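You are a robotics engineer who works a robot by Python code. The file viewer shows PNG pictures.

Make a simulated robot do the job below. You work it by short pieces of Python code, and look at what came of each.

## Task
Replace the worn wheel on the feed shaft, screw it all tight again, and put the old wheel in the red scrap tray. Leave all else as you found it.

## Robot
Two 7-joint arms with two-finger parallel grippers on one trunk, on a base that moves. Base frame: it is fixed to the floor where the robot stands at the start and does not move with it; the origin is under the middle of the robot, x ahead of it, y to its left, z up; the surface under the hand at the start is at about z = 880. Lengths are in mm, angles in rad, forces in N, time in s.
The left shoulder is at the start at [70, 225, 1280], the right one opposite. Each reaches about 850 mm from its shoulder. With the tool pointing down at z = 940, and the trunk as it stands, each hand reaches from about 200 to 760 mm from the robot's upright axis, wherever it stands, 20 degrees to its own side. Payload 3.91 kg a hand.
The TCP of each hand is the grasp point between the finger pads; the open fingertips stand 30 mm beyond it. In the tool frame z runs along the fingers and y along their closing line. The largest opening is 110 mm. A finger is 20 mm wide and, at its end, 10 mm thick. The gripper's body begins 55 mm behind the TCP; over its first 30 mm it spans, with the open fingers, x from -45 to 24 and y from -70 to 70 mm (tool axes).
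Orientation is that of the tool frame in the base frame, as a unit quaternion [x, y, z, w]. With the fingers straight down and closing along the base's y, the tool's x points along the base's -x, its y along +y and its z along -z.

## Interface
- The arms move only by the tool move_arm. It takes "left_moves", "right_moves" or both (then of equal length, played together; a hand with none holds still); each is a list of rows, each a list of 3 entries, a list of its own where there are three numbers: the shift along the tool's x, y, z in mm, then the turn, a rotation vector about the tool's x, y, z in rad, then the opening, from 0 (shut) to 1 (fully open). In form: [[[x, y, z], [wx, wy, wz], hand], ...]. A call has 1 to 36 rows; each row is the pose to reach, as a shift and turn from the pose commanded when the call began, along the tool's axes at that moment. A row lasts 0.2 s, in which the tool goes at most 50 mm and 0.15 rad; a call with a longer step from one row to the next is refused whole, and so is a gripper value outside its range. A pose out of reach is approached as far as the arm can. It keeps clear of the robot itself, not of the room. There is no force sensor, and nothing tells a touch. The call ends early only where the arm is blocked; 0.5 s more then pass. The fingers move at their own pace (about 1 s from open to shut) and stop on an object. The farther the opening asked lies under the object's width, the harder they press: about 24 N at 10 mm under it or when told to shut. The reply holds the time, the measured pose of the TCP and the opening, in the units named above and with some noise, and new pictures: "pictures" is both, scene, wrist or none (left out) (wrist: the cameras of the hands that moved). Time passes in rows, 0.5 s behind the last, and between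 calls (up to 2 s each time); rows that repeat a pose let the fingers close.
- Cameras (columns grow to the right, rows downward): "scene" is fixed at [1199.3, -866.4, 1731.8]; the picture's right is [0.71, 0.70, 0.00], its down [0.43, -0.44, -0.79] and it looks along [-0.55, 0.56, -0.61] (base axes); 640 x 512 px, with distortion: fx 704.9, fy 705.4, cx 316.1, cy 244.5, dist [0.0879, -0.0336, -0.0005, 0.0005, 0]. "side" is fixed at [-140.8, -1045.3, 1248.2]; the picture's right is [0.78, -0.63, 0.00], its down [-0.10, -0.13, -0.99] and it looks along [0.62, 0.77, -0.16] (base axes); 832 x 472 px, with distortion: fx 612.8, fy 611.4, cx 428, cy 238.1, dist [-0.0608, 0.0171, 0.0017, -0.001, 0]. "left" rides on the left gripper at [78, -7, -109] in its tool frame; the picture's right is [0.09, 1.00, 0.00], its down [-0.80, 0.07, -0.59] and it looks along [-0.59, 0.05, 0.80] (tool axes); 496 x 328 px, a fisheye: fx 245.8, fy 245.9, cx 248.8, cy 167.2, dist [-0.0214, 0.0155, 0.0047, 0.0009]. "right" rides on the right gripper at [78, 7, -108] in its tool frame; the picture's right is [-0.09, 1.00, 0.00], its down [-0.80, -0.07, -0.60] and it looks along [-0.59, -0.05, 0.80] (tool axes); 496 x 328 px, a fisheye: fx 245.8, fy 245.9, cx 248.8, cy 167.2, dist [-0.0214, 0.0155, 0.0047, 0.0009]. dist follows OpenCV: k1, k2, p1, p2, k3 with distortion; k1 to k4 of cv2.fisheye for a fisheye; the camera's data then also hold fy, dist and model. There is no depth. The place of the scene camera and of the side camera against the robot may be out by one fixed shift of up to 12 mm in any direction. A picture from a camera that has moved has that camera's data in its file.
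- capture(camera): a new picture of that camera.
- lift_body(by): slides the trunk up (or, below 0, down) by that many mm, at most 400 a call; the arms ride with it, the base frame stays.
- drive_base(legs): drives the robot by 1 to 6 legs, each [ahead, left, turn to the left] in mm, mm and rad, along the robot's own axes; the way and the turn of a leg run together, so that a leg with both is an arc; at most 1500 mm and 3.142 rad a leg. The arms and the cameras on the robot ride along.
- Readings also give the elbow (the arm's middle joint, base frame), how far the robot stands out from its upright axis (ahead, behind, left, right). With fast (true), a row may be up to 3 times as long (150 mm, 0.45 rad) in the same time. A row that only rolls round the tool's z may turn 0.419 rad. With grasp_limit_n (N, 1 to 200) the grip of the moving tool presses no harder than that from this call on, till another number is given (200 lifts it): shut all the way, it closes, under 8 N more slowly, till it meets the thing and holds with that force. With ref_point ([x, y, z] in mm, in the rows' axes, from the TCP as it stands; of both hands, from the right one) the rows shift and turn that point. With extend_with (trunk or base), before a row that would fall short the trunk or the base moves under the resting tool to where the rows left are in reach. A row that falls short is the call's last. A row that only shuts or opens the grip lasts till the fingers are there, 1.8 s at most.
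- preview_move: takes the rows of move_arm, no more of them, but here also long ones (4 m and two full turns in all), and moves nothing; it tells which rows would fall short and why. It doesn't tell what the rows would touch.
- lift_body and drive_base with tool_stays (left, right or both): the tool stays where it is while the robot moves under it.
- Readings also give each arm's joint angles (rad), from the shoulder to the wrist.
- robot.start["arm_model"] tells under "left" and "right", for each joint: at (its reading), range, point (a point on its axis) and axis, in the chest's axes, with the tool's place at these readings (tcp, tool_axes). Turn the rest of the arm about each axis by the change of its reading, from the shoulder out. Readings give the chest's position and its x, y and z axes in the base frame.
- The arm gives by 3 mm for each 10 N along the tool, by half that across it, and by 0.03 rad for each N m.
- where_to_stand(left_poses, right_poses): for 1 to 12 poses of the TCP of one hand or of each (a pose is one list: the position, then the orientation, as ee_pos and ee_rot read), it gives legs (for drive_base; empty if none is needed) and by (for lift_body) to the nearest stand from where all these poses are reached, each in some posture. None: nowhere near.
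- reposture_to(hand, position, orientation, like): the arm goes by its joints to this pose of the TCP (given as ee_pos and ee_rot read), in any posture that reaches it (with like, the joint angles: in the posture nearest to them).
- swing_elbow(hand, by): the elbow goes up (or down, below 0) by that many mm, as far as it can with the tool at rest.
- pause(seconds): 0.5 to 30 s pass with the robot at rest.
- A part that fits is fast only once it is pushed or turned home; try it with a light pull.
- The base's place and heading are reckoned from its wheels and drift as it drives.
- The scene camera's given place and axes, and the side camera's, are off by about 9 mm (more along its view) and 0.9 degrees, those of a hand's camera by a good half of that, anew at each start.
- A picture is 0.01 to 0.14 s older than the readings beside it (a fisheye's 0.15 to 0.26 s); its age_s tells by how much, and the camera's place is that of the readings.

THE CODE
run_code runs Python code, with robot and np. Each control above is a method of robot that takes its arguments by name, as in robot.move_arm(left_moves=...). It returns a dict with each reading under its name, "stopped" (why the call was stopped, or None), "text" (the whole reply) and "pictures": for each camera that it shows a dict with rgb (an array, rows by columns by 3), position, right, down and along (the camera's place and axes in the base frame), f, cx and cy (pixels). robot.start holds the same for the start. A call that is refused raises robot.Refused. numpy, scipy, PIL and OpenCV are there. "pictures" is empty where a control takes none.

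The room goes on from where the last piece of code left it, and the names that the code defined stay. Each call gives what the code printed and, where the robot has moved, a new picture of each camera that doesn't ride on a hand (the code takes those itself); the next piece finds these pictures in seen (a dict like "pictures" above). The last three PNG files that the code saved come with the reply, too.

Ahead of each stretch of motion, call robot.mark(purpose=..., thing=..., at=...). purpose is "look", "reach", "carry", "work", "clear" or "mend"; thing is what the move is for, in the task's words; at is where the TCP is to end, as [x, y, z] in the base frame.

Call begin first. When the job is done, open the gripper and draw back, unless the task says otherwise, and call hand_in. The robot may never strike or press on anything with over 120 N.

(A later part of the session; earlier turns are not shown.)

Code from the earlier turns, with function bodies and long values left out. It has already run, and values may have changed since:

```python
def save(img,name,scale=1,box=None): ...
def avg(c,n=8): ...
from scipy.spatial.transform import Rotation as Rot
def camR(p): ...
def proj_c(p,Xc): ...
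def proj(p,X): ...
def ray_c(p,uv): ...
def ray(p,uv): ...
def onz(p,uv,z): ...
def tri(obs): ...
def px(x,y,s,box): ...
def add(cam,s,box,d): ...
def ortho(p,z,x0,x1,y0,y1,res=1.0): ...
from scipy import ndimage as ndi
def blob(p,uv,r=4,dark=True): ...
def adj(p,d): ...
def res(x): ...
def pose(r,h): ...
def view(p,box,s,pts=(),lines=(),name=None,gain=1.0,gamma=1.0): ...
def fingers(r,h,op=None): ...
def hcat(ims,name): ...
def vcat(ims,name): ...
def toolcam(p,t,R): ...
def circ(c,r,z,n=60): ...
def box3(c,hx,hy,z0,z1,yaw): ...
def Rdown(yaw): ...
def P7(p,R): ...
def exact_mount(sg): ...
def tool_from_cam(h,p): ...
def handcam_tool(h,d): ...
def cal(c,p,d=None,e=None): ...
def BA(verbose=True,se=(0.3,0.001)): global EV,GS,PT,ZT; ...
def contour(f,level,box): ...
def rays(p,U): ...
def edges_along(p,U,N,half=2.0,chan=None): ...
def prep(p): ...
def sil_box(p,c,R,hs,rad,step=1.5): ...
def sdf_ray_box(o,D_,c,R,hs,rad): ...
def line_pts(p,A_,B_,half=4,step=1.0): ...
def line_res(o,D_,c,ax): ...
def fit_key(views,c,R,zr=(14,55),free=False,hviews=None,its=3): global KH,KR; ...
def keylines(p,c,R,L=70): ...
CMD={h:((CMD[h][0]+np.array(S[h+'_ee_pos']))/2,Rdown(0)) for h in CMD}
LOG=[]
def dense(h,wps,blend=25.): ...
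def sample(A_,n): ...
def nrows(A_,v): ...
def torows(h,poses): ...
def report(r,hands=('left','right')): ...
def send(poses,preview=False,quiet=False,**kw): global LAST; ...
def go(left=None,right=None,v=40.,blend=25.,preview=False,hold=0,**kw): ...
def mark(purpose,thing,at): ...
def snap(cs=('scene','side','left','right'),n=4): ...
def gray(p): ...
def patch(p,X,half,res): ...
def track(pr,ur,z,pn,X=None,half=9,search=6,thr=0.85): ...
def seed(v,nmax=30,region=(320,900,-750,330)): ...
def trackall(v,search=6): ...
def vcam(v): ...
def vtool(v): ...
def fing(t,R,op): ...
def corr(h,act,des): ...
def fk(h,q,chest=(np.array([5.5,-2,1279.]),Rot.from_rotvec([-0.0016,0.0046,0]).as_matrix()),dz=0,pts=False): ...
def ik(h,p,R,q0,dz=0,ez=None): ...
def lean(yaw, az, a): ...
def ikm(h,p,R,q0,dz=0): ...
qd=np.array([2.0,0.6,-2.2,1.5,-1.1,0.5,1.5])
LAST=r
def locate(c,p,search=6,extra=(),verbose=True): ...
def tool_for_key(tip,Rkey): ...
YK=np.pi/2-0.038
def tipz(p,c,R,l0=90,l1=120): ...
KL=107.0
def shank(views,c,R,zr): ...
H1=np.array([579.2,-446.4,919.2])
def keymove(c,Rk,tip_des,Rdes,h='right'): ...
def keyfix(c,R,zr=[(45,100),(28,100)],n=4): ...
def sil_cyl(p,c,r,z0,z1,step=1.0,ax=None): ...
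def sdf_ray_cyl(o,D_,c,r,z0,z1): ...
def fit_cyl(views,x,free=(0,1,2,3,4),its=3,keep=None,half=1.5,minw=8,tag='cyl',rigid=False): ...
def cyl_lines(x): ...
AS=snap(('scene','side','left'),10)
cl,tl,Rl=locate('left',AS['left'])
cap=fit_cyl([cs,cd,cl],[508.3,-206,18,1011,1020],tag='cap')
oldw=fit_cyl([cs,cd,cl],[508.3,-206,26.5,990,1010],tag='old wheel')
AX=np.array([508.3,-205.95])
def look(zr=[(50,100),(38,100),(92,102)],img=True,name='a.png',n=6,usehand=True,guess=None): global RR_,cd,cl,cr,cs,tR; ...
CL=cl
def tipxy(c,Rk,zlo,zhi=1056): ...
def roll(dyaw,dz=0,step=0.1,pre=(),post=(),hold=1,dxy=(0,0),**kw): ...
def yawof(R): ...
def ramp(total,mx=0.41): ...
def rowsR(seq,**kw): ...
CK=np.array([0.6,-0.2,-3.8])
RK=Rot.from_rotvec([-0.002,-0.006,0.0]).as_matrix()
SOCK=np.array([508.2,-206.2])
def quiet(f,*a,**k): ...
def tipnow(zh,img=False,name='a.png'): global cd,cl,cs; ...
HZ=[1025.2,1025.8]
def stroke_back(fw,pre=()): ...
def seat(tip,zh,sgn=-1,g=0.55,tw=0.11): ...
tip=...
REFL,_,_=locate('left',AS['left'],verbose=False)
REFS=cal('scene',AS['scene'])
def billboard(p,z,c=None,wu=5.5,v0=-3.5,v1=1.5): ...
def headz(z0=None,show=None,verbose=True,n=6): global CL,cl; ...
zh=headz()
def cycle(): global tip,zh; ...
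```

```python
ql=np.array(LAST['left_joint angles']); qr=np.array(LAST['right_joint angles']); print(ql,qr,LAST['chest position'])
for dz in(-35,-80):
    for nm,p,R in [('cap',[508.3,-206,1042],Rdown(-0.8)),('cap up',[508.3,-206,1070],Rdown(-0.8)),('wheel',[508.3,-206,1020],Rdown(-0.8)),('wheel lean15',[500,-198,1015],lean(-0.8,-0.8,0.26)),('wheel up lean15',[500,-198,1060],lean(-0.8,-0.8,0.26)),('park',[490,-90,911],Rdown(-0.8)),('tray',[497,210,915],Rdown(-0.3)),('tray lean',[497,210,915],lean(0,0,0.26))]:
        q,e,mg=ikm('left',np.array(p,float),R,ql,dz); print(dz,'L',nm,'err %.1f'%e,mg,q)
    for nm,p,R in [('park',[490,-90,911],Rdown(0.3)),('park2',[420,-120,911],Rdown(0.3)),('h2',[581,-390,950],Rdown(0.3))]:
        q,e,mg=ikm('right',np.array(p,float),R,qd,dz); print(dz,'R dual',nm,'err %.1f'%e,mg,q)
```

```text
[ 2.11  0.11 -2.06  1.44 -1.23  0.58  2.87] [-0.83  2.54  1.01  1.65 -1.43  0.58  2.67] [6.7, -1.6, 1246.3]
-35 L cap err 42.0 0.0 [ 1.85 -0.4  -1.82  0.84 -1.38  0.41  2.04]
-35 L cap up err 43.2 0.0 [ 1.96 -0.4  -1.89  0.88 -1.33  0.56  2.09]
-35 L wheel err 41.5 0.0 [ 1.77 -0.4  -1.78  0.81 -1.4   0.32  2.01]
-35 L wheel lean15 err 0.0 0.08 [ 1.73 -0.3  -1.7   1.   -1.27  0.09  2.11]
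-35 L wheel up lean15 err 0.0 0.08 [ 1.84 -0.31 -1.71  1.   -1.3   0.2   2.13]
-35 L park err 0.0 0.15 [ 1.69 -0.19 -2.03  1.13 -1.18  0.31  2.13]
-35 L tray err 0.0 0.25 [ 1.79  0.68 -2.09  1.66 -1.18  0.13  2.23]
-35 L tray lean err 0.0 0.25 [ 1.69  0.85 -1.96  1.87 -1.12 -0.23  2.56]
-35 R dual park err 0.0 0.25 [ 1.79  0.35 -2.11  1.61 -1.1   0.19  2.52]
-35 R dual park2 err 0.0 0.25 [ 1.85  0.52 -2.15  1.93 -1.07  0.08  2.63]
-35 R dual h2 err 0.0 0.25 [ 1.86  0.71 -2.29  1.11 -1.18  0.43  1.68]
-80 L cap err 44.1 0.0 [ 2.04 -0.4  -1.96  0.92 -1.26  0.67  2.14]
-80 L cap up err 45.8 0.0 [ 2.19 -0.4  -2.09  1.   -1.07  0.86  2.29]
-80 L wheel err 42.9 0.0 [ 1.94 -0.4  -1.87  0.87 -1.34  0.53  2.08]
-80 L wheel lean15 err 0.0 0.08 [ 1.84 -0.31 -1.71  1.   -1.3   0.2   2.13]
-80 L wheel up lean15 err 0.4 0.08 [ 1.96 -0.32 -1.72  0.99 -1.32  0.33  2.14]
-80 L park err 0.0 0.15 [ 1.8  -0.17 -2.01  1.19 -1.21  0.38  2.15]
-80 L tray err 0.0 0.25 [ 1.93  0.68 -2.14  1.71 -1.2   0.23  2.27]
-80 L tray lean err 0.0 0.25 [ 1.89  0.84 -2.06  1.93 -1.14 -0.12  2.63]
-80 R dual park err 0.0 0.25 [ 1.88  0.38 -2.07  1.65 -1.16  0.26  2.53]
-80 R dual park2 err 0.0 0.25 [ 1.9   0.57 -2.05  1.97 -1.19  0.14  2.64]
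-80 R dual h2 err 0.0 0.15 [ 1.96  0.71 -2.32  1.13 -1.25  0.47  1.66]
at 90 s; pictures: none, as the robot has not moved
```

```python
print('turns undone about',(HZ[-1]-1025.2))
TIPT=np.array([0,0,103.2])
RL=lean(-0.8,-0.8,0.28)
capg=np.array([AX[0],AX[1],1017.3])-RL[:,2]*27.5    # TCP for the cap grasp
print(capg)
# left's commanded pose: take the mean of the readings since it last moved
CMD['left']=(np.mean([l[1]['left'][1][0] for l in LOG[-20:]],0),Rot.from_matrix([l[1]['left'][1][1] for l in LOG[-20:]]).mean().as_matrix()); print(CMD['left'][0])
pk=H1+[0,0,5+103.2]
wr=[([510,-212,1146],Rdown(-0.15),0),([545,-320,1125],Rdown(0.75),0),(pk+[-2,6,30],Rdown(YK-0.06),0),(pk,Rdown(YK),0)]
wl=[([512,-40,1075],lean(-0.2,-0.8,0.08),0.65),(capg+[-8,25,36],lean(-0.72,-0.8,0.26),0.5),(capg+[0,0,28],RL,0.48)]
pr=go(right=wr,left=wl,v=32,blend=16,preview=True)
if 'every row is in reach' in pr['text']:
    mark('carry','hex key to its block',pk-[0,0,40])
    r=go(right=wr,left=wl,v=32,blend=16,hold=2)
    A13=snap(); cs,cd=cal('scene',A13['scene']),cal('side',A13['side']); cr,t,R=locate('right',A13['right']); cl,tl,Rl=locate('left',A13['left'])
    c6,R6=fit_key([cs,cd,cr],t+R@CK,R@RK,zr=[(55,100),(38,100),None],its=3); print('tip',c6+R6[:,2]*KL,'H1',H1)
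    c7,R7=shank([cs,cd],c6,R6,[(55,100),(38,100)])
    view(cl,(0,0,496,328),3,lines=cyl_lines(cap)+cyl_lines(oldw),gamma=0.7,name='a.png')
```

```text
turns undone about 3.8999999999998636
[ 503.01 -200.5  1043.73]
[ 518.02   11.59 1066.88]
every row is in reach
t 95.0 stopped None
  left pos [ 503.5 -200.3 1072.4] -cmd [0.49 0.2  0.67] rot-cmd mrad [-1.11  1.89  3.44] open 53.6 q [ 2.09 -0.31 -1.99  1.17 -0.97  0.48  2.41]
  right pos [ 579.4 -445.7 1025.8] -cmd [ 0.2  0.7 -1.6] rot-cmd mrad [-2.83  0.05 -1.6 ] open 15.5 q [-0.94  2.54  0.33  1.17 -0.94  0.77  0.53]
locate right 14 pts rms 0.07 e [-1.3  -0.84 -0.68] [ 1.44 -0.1   0.04] tool [ 579.45 -445.75 1026.6 ]
locate left 22 pts rms 0.12 e [-1.26  1.54  0.73] [-0.69 -0.38 -1.34] tool [ 502.53 -199.66 1071.19]
key c [ 579.78 -446.41 1030.36] axis [-0.0054, 0.0024, -1.0] xdir [-0.0443, -0.999, -0.0022] [39.45  7.75 10.8 ] 4.935632908082981 [(60, 0.01, 0.56), (20, 0.03, 0.64), (47, 0.17, 0.55), (38, 0.04, 0.37), (140, 0.1, 0.98)]
shank width mm [4.85, 4.86]
tip [ 579.21 -446.15  923.37] H1 [ 579.2 -446.4  919.2]
shank tip [ 579.39 -445.96  923.37] axis [0.0003, 0.0086, -1.0] [20, 37]
at 95 s; pictures: scene, side, a.png
```

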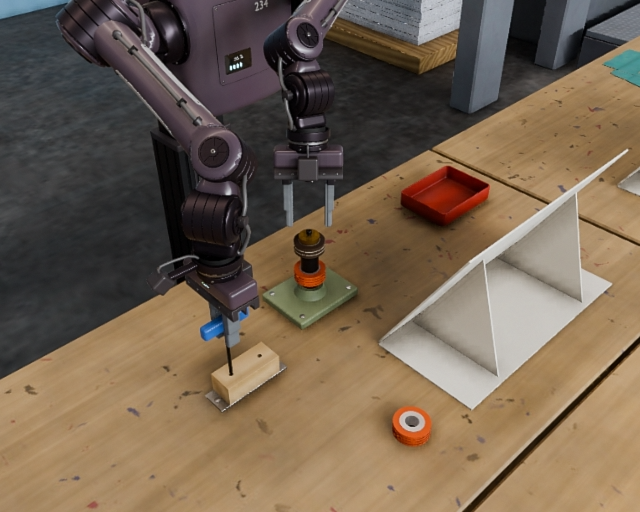

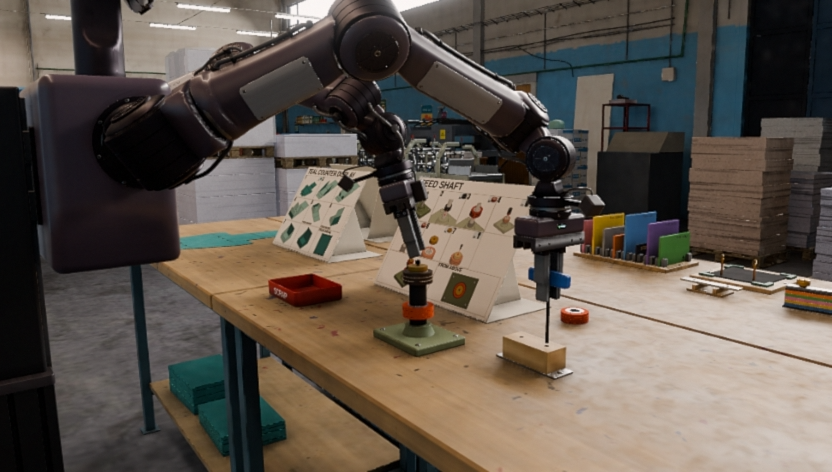

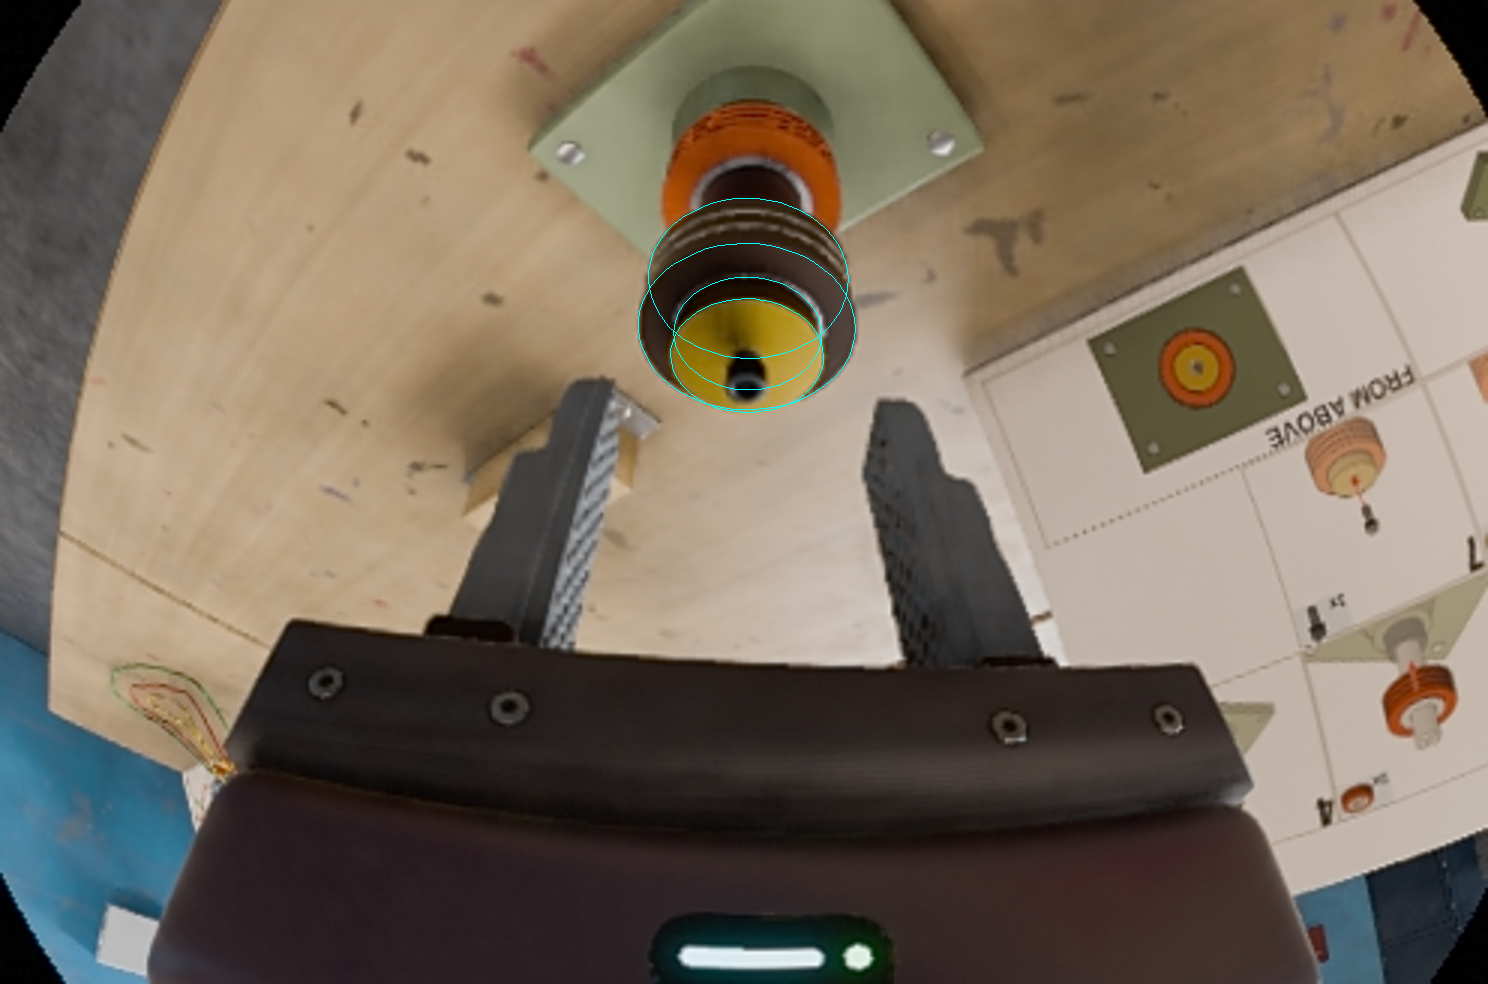

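```python
p0,R0=CMD['right']; d=np.array([-0.1,-0.25,0])
r=send({'right':[(p0+d+[0,0,-z],R0,0) for z in(1,3.5,6.5,9)]})
if r['right_ee_pos'][2]-CMD['right'][0][2]<1.0:
    p0,R0=CMD['right']
    r=send({'right':[(p0+[0,0,-z],R0,0) for z in(3,10,18,25,29,30.3)]})
    c6,R6,cs,cd=keyfix(np.array([579.2,-446.4,991]),Rdown(YK),[(52,62),(38,64)])
    if c6[2]<992.5:
        KEYHOME=(CMD['right'][0].copy(),CMD['right'][1].copy())
        mark('clear','hex key',[545,-460,1095])
        p0,R0=CMD['right']; r=send({'right':[(p0,R0,0.36)]})
view(cl,(330,100,496,260),8,name='a.png')
```

```text
t 96.1 stopped None
  right pos [ 579.3 -447.2 1017.8] -cmd [ 0.2  -0.55 -0.6 ] rot-cmd mrad [-2.83  0.05 -1.6 ] open 15.5 q [-0.95  2.53  0.33  1.17 -0.93  0.76  0.54]
t 97.6 stopped None
  right pos [ 581.2 -447.   986.7] -cmd [ 2.1  -0.35 -1.4 ] rot-cmd mrad [-2.83  0.05 -1.6 ] open 15.4 q [-1.02  2.52  0.35  1.16 -0.89  0.72  0.57]
key c [ 579.91 -447.15  991.14] axis [-0.0074, -0.0003, -1.0] xdir [-0.0417, -0.9991, 0.0006] [39.45  7.75 10.8 ] 4.935632908082981 [(59, 0.11, 0.52), (4, -0.05, 0.37), (52, -0.14, 1.03), (14, -0.07, 0.22)]
shank width mm [5.05, 4.43]
   tip [ 579.13 -447.19  884.15]
t 98.4 stopped None
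  right pos [ 581.2 -447.   986.8] -cmd [ 2.1  -0.35 -1.3 ] rot-cmd mrad [-2.83  0.05  6.89] open 39.4 q [-1.02  2.52  0.35  1.16 -0.88  0.72  0.56]
at 98 s; pictures: scene, side, a.png
```

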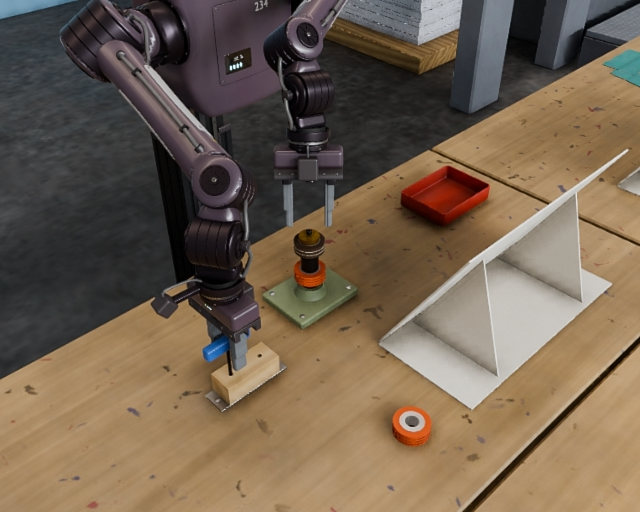

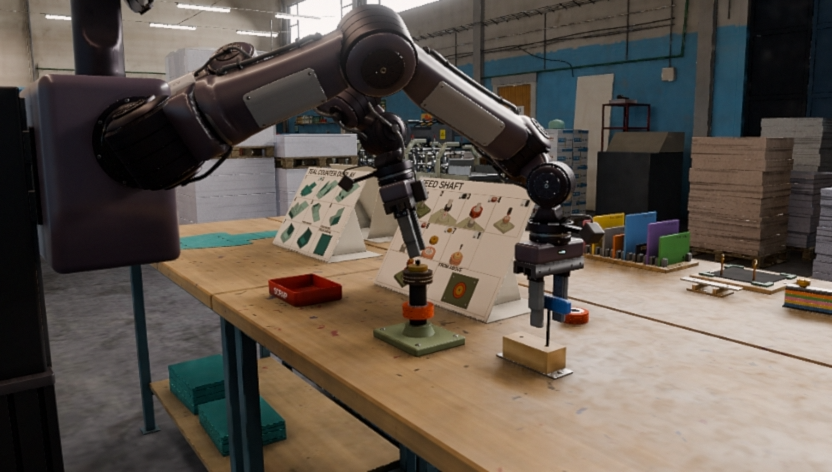

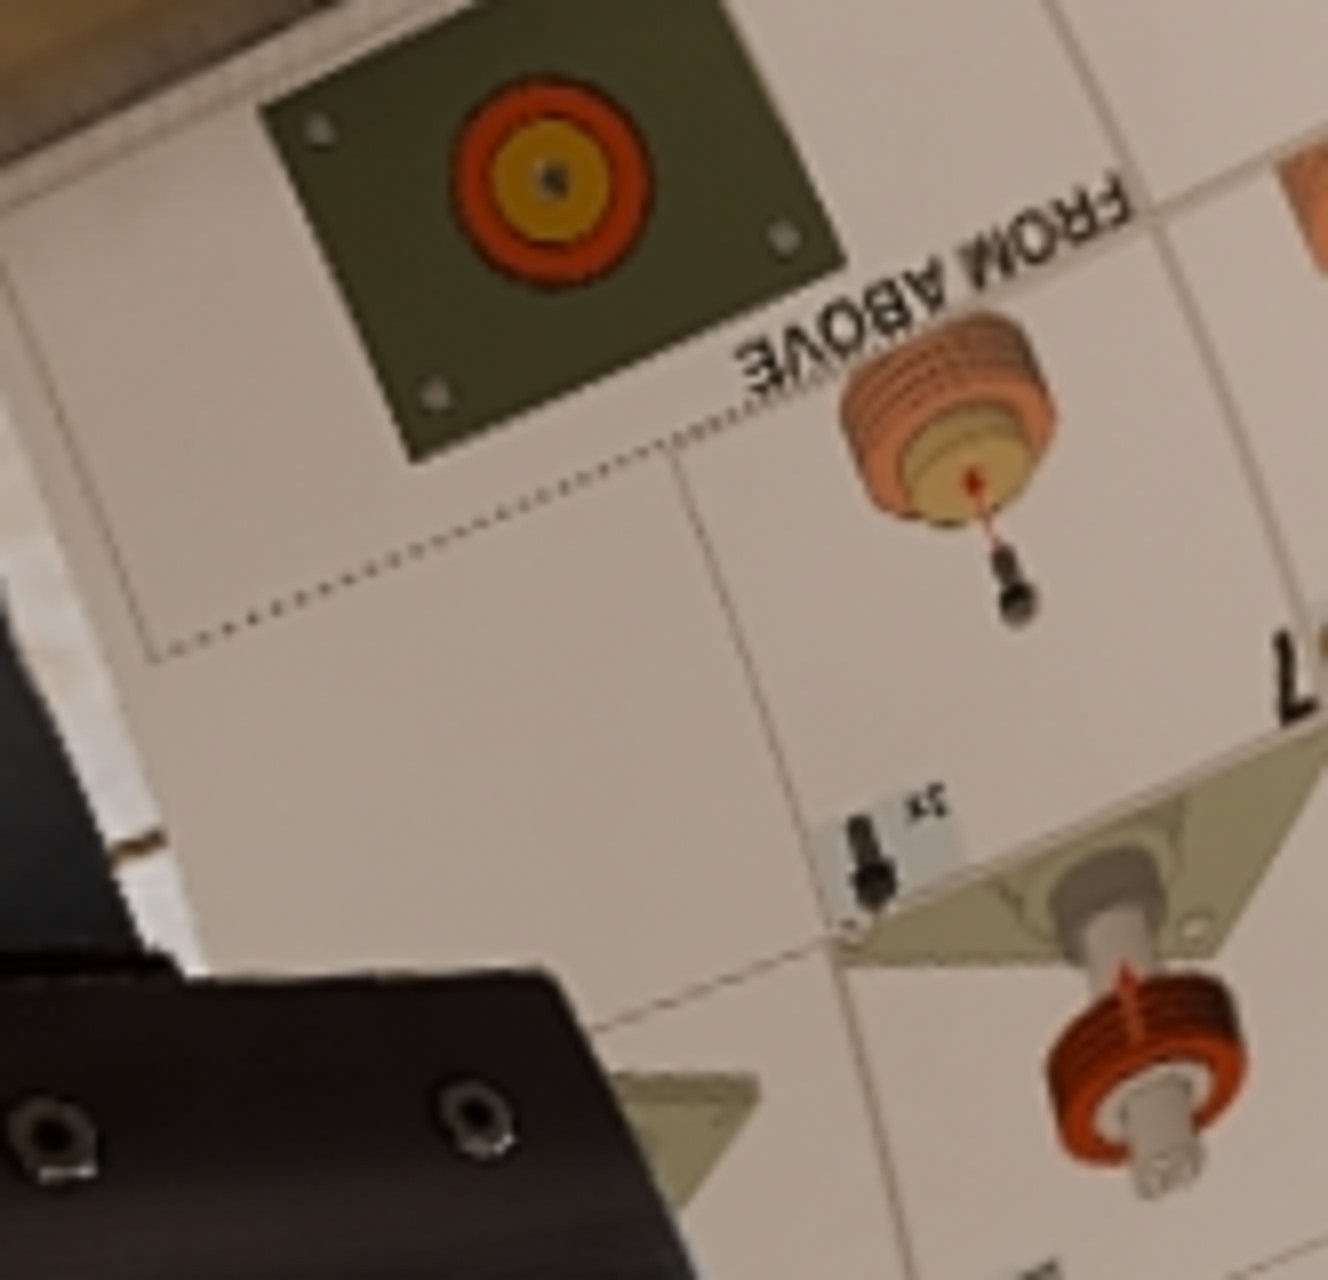

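```python
pl,Rl_=corr('left',(tl,Rl),(capg+[0,0,0.3],RL))
p0,R0=CMD['right']
wr=[(p0+[0,0,70],R0,0.4),([535,-475,1112],Rdown(0.9),0.7)]
wl=[(pl,Rl_,0.44)]
pr=go(right=wr,left=wl,v=34,blend=16,preview=True)
if 'every row is in reach' in pr['text']:
    mark('reach','cap with the loose screw',capg)
    r=go(right=wr,left=wl,v=34,blend=16,hold=1)
    A14=snap(); cs,cd=cal('scene',A14['scene']),cal('side',A14['side']); cl,tl,Rl=locate('left',A14['left'])
    print('cap centre in tool',Rl.T@(np.r_[AX,1017.3]-tl),'lowest corner z',min((tl+Rl@[sx,sy,30])[2] for sx in(-10,10) for sy in(-20,20)))
    F=fing(tl,Rl,r['left_opening'])
    hcat([view(cs,(285,205,335,265),11,lines=F,gamma=0.7),view(cd,(393,235,443,295),11,lines=F,gamma=0.7),view(cl,(190,80,310,200),5.5,lines=F+cyl_lines(cap),gamma=0.7)],'a.png')
```

```text
every row is in reach
t 101.0 stopped None
  left pos [ 502.8 -202.4 1046.3] -cmd [-0.68 -1.06  1.73] rot-cmd mrad [-6.36  1.43  1.43] open 48.7 q [ 2.04 -0.32 -2.01  1.17 -0.95  0.43  2.41]
  right pos [ 536.1 -476.4 1110.8] -cmd [ 1.1 -1.4 -1.2] rot-cmd mrad [-3.54  2.73  4.05] open 76.4 q [-0.71  2.44  0.33  1.23 -1.23  0.78  0.93]
locate left 18 pts rms 0.12 e [-0.4   1.06  2.43] [-1.19 -1.19 -1.1 ] tool [ 502.85 -201.72 1047.5 ]
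cap centre in tool [ 1.91  1.02 30.9 ] lowest corner z 1015.8527473017983
at 101 s; pictures: scene, side, a.png
```

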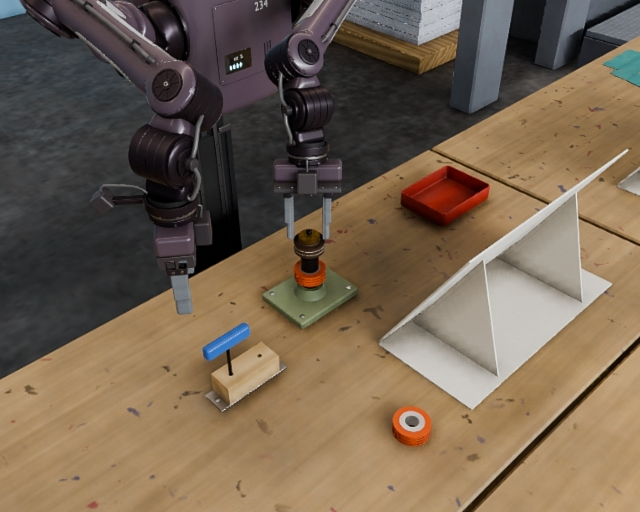

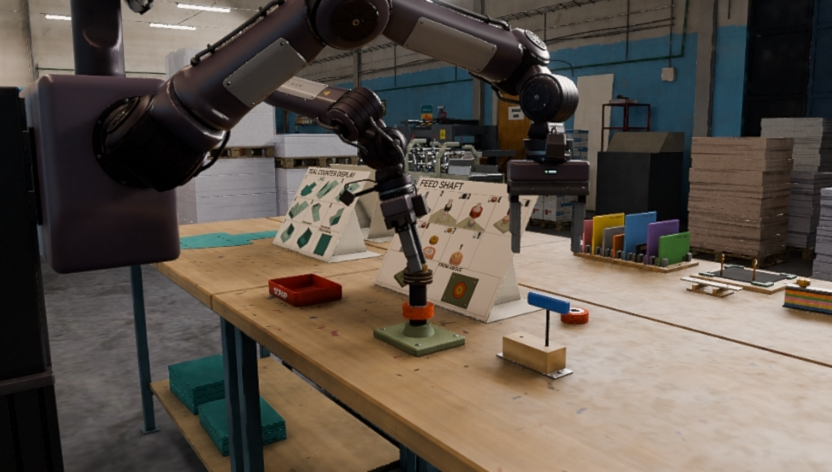

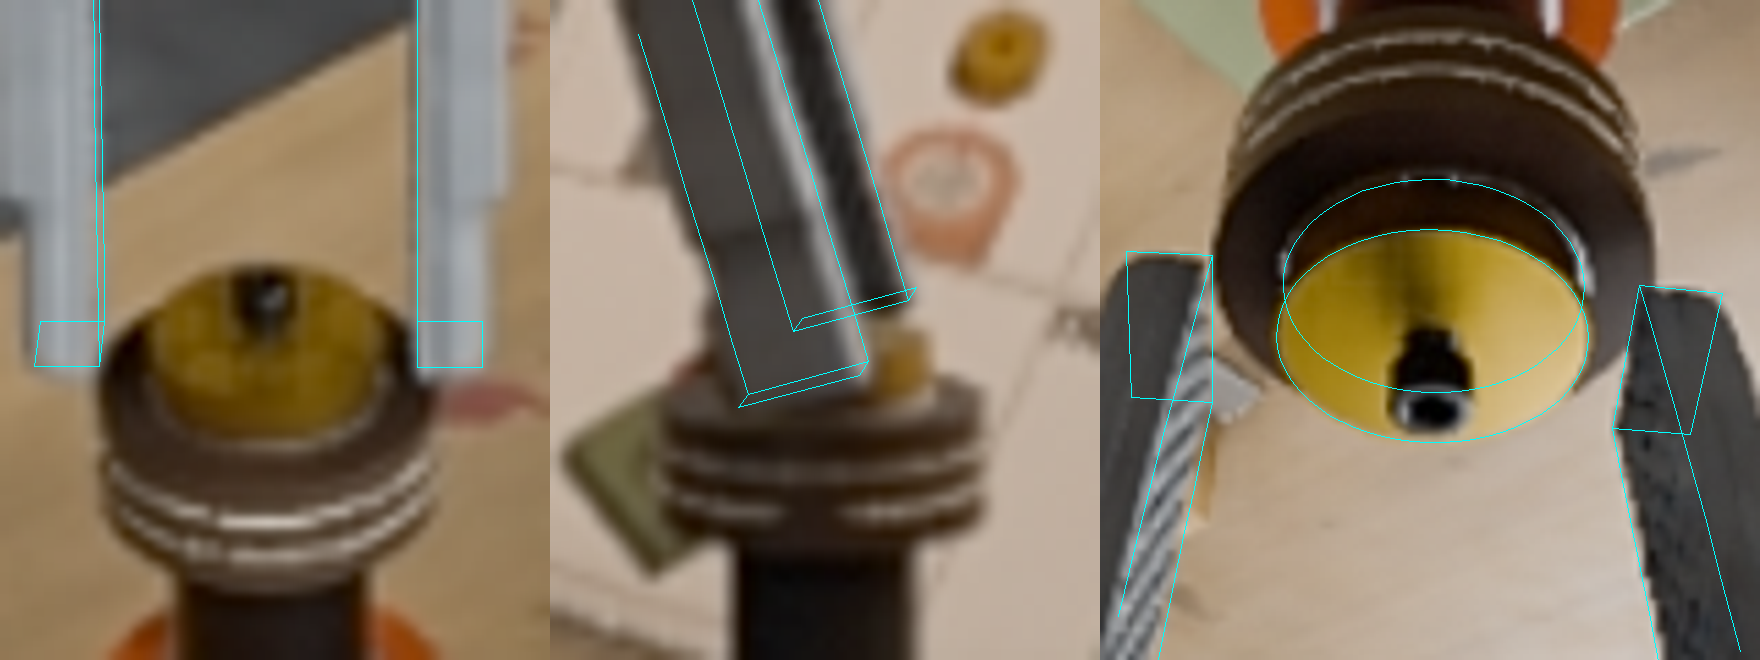

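```python
p0,R0=CMD['left']; p1=p0+R0[:,1]*0.9+[0,0,-2.8]
r=send({'left':[((p0+p1)/2,R0,0.41),(p1,R0,0.38),(p1,R0,0.38),(p1,R0,0.0)]})
A15=snap(('side','scene'))
mark('carry','cap with the loose screw',[395,-165,908])
r=send({'left':[(p1+[0,0,z],R0,0) for z in(1,3,6,10,15,19,20,20)]})
A16=snap(); cs,cd=cal('scene',A16['scene']),cal('side',A16['side']); cl,tl,Rl=locate('left',A16['left'])
hcat([view(A15['side'],(393,235,443,295),9,gamma=0.7),view(cs,(285,205,335,265),9,gamma=0.7),view(cd,(393,235,443,295),9,gamma=0.7),view(cl,(190,60,310,200),4,gamma=0.7)],'a.png')
```

```text
t 102.9 stopped None
  left pos [ 503.3 -200.8 1044.2] -cmd [-0.83 -0.08  2.43] rot-cmd mrad [-1.   -3.29 -3.94] open 34.2 q [ 2.04 -0.32 -2.02  1.18 -0.95  0.43  2.4 ]
t 104.6 stopped None
  left pos [ 504.5 -201.  1062.5] -cmd [ 0.37 -0.28  0.73] rot-cmd mrad [-5.8   0.6  -5.59] open 34.2 q [ 2.07 -0.31 -1.99  1.17 -0.97  0.46  2.39]
locate left 20 pts rms 0.16 e [-0.93  0.23 -0.38] [-1.2  -0.92  0.39] tool [ 502.74 -200.45 1061.58]
at 105 s; pictures: scene, side, a.png
```

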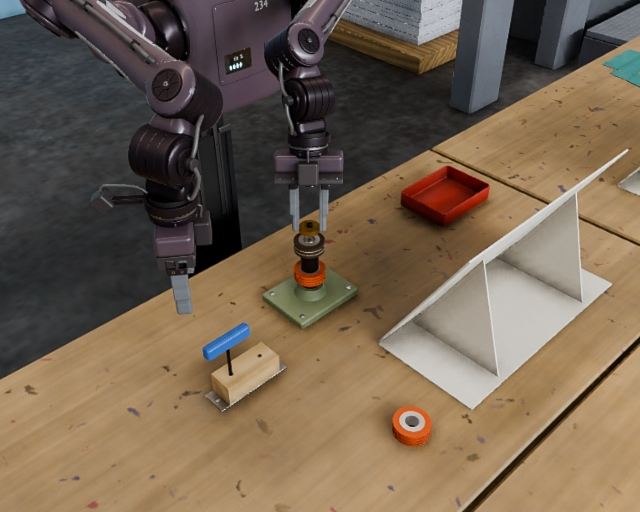

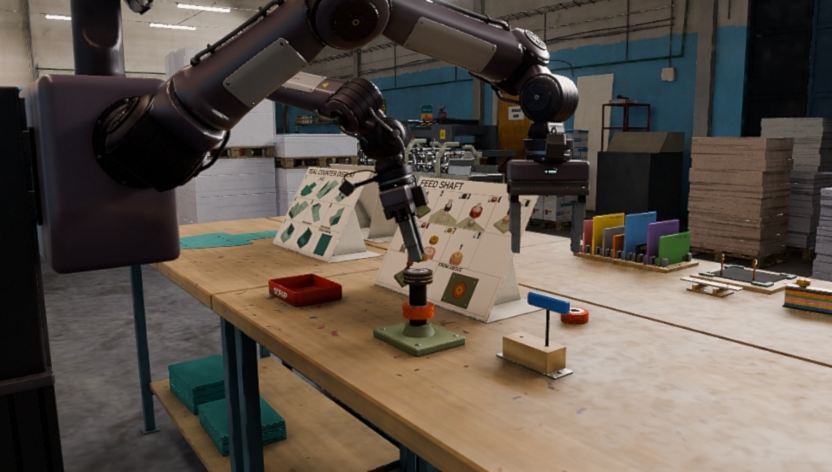

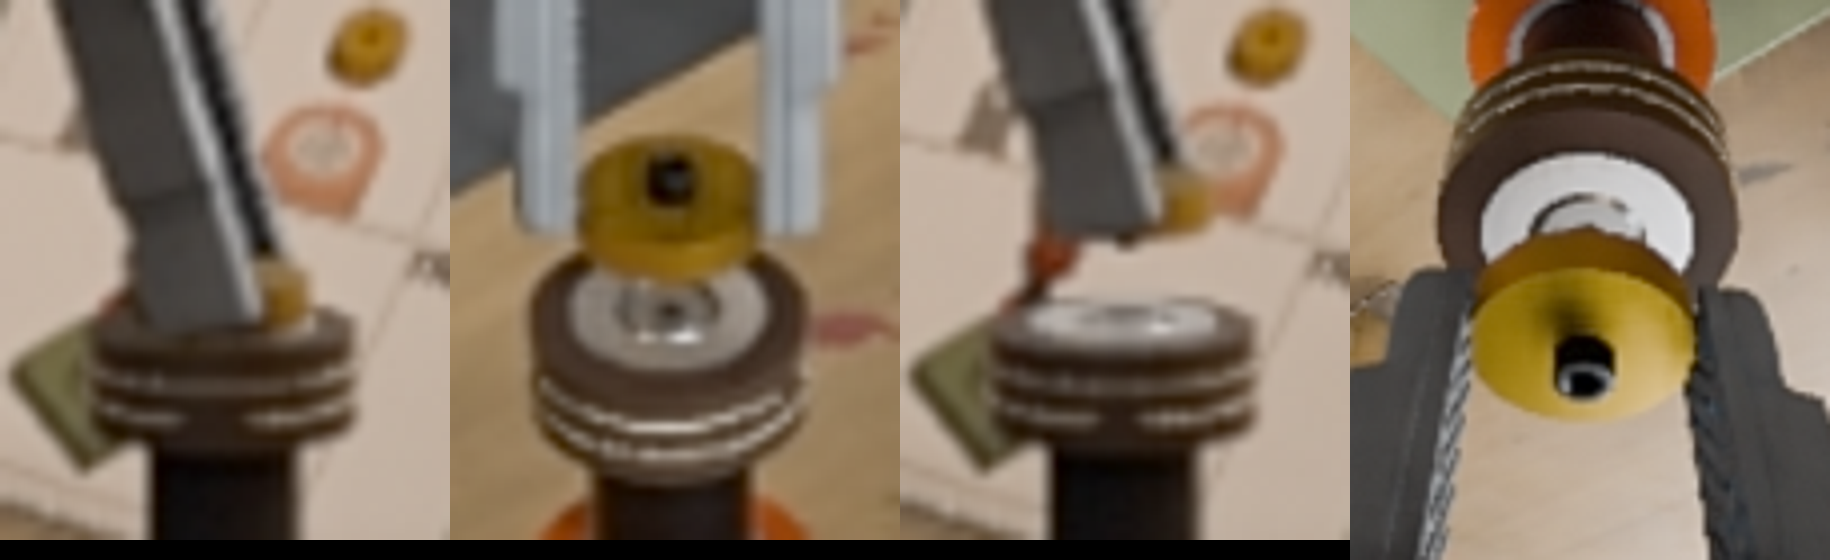

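```python
capH=fit_cyl([cs,cl],[508.3,-206,17.6,1029.5,1038.5],free=(0,1,4),rigid=True,tag='held cap',keep=lambda i,U,Q:np.abs((Q[:,:2]-AX)@Rl[:2,1])<14)
print('tool',tl,'cap bottom below TCP',tl[2]-capH[3])
L=[circ(AX,10,1011),circ(AX,9.5,1009),circ(AX,2.5,1010),circ(AX,17.5,1011),circ(AX,26.5,1011)]
hcat([view(cs,(290,215,330,260),14,lines=cyl_lines(capH)+L[:1],gamma=0.8),view(cd,(398,245,438,290),14,lines=cyl_lines(capH)+L[:1],gamma=0.8),view(cl,(220,85,280,135),12,lines=L[:1],gamma=1.2)],'a.png')
```

```text
held cap [ 507.38 -205.64   17.6  1029.68 1038.68] [(34, -0.08, 0.64), (92, 0.11, 0.39)]
tool [ 502.74 -200.45 1061.58] cap bottom below TCP 31.899036024293082
at 105 s; pictures: a.png
```

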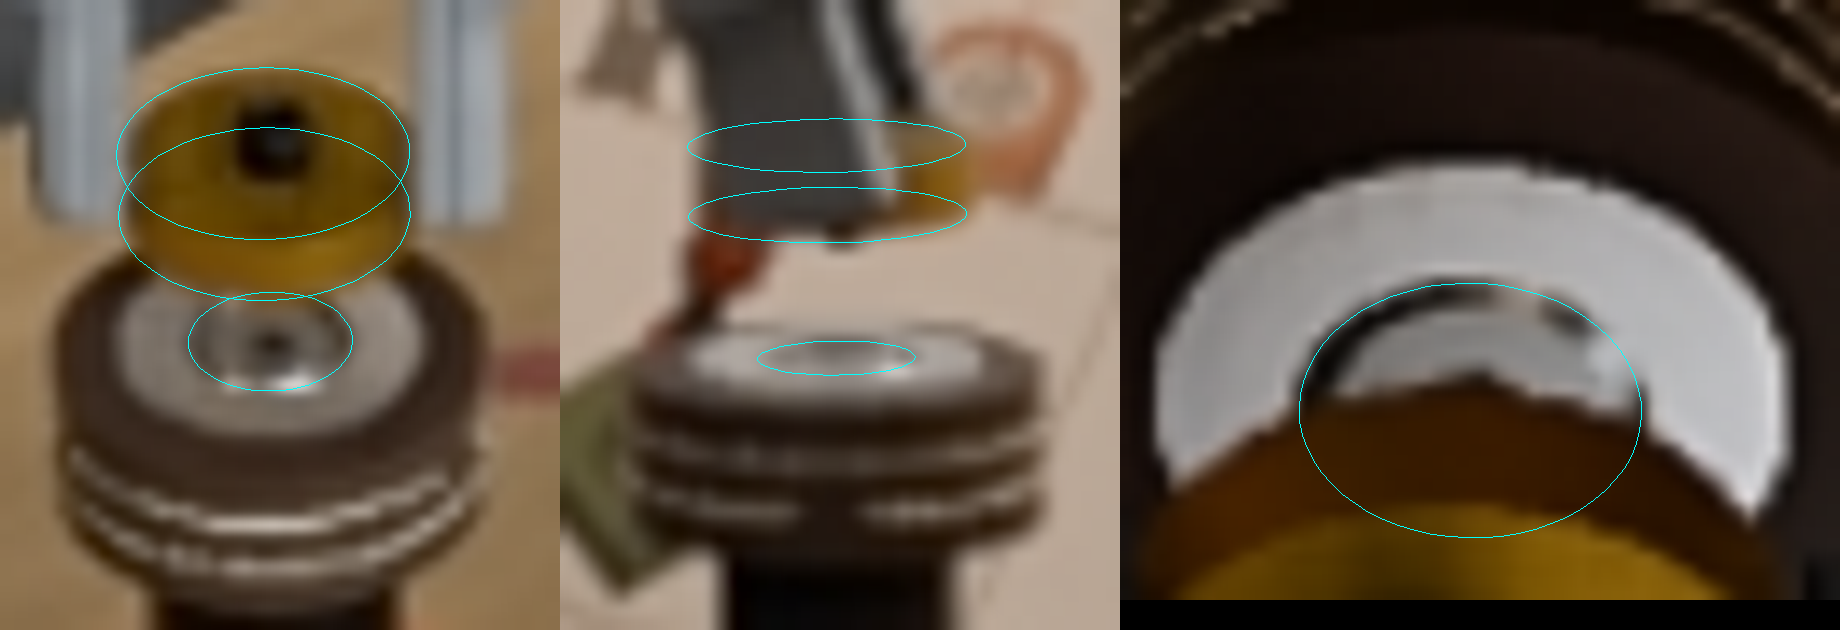

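```python
pp=np.array([392,-158,911.0])
wl=[([450,-178,1062],RL,0),(pp+[8,-2,90],RL,0),(pp+[0,0,12],RL,0)]
pr=go(left=wl,v=30,blend=20,preview=True)
if 'every row is in reach' in pr['text']:
    A_=dense('left',wl,20); ps=sample(A_,nrows(A_,30))
    ps=ps[:-1]+[(pp+[0,0,z],RL,0) for z in(11,7,4,2,1,1)]
    r=send({'left':ps})
    A17=snap(); cs,cd=cal('scene',A17['scene']),cal('side',A17['side']); cl,tl,Rl=locate('left',A17['left'])
    cc=tl+[4.6,-5.2,0]; print('cap bottom',tl[2]-31.9,'reading',r['left_ee_pos'][2]-31.9)
    u=proj(cs,[cc[0],cc[1],890])[0].astype(int); v=proj(cd,[cc[0],cc[1],890])[0].astype(int)
    L=cyl_lines([cc[0],cc[1],17.6,879.8,888.8])
    hcat([view(cs,(u[0]-25,u[1]-30,u[0]+25,u[1]+20),11,lines=L,gamma=0.8),view(cd,(v[0]-25,v[1]-30,v[0]+25,v[1]+20),11,lines=L,gamma=0.8),view(cl,(190,80,310,200),4.6,lines=L,gamma=0.7)],'a.png')
```

```text
every row is in reach
t 107.7 stopped None
  left pos [ 390.9 -160.   912.7] -cmd [-1.1 -2.   0.7] rot-cmd mrad [-6.43  3.84  0.07] open 34.2 q [ 1.74 -0.17 -1.98  1.61 -0.96 -0.09  2.56]
locate left 3 pts rms 0.08 e [0.18 0.69 1.97] [-0.03 -0.41 -0.91] tool [ 391.1  -159.61  914.71]
cap bottom 882.8143656723663 reading 880.8000000000001
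at 108 s; pictures: scene, side, a.png
```

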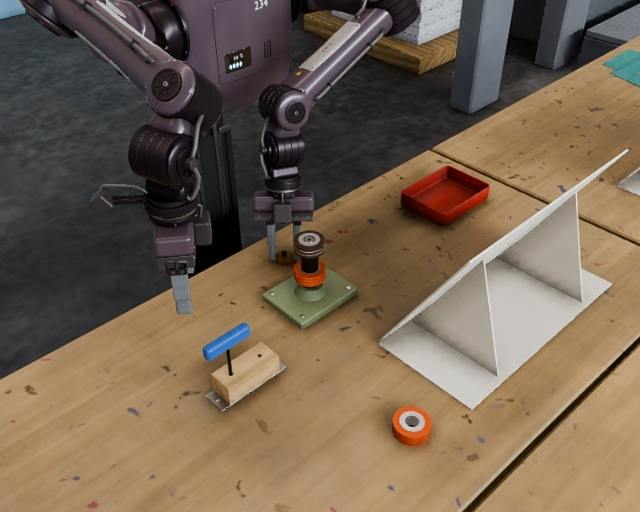

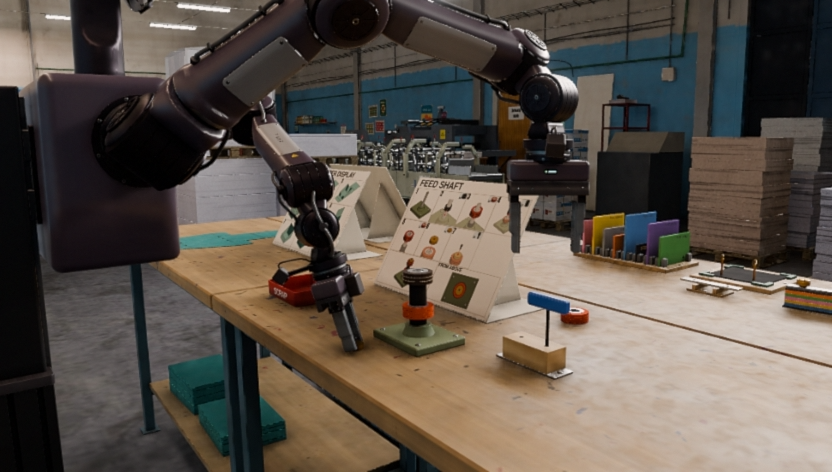

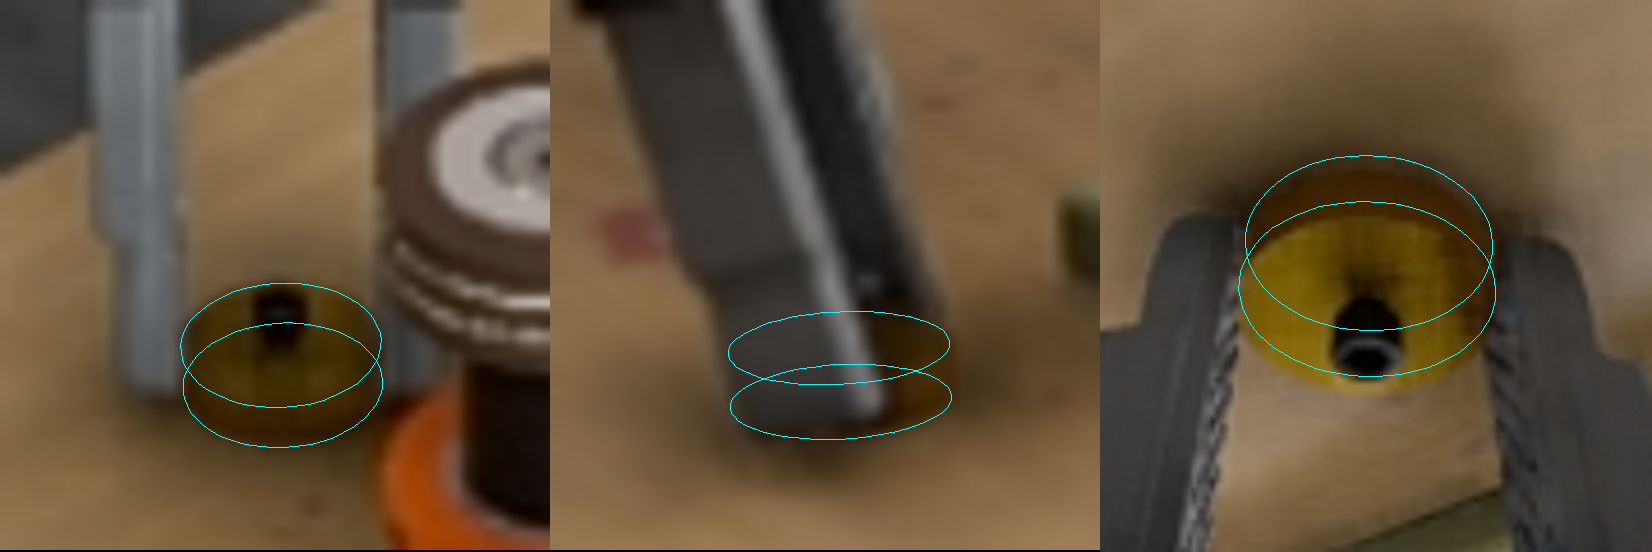

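```python
p0,R0=CMD['left']; p1=p0+[0,0,-1.4]
r=send({'left':[(p1,R0,0),(p1,R0,0),(p1,R0,0.46)]})
wg=np.array([AX[0],AX[1],1000.5])-RL[:,2]*23.2; print(wg)
wl=[(p1+[0,0,45],RL,0.5),([430,-170,1050],RL,0.62),(wg+[-8,3,45],RL,0.65),(wg+[0,0,-1.0],RL,0.65)]
pr=go(left=wl,v=34,blend=16,preview=True)
if 'every row is in reach' in pr['text']:
    mark('reach','worn wheel',wg)
    r=go(left=wl,v=34,blend=16,hold=2)
    A18=snap(); cs,cd=cal('scene',A18['scene']),cal('side',A18['side']); cl,tl,Rl=locate('left',A18['left'])
    print('wheel centre in tool',Rl.T@(np.r_[AX,1000.5]-tl),'lowest corner z',min((tl+Rl@[sx,sy,30])[2] for sx in(-10,10) for sy in(-30,30)))
    F=fing(tl,Rl,r['left_opening'])
    hcat([view(cs,(270,210,340,280),9,lines=F,gamma=0.7),view(cd,(393,240,443,300),10,lines=F,gamma=0.7),view(cl,(170,70,330,200),4.5,lines=F+cyl_lines(oldw),gamma=0.8)],'a.png')
    view(cl,(220,115,280,165),16,lines=[circ(AX,10,1011),circ(AX,2.5,1010.5)],gamma=1.2,name='b.png')
```

```text
t 108.7 stopped None
  left pos [ 390.5 -159.3  912.9] -cmd [-1.5 -1.3  2.3] rot-cmd mrad [-4.89  7.49 -0.14] open 49.9 q [ 1.74 -0.17 -1.98  1.61 -0.96 -0.09  2.56]
[ 503.83 -201.35 1022.8 ]
every row is in reach
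t 111.4 stopped None
  left pos [ 503.7 -202.7 1023.8] -cmd [-0.13 -1.35  2.  ] rot-cmd mrad [-4.75  3.43  2.92] open 71.2 q [ 1.89 -0.3  -1.9   1.12 -1.08  0.28  2.29]
locate left 14 pts rms 0.10 e [-0.75  1.41  0.97] [-0.3  -0.35 -0.7 ] tool [ 503.85 -201.12 1024.23]
wheel centre in tool [ 0.28 -0.02 24.62] lowest corner z 992.4195503667931
at 111 s; pictures: scene, side, a.png, b.png
```

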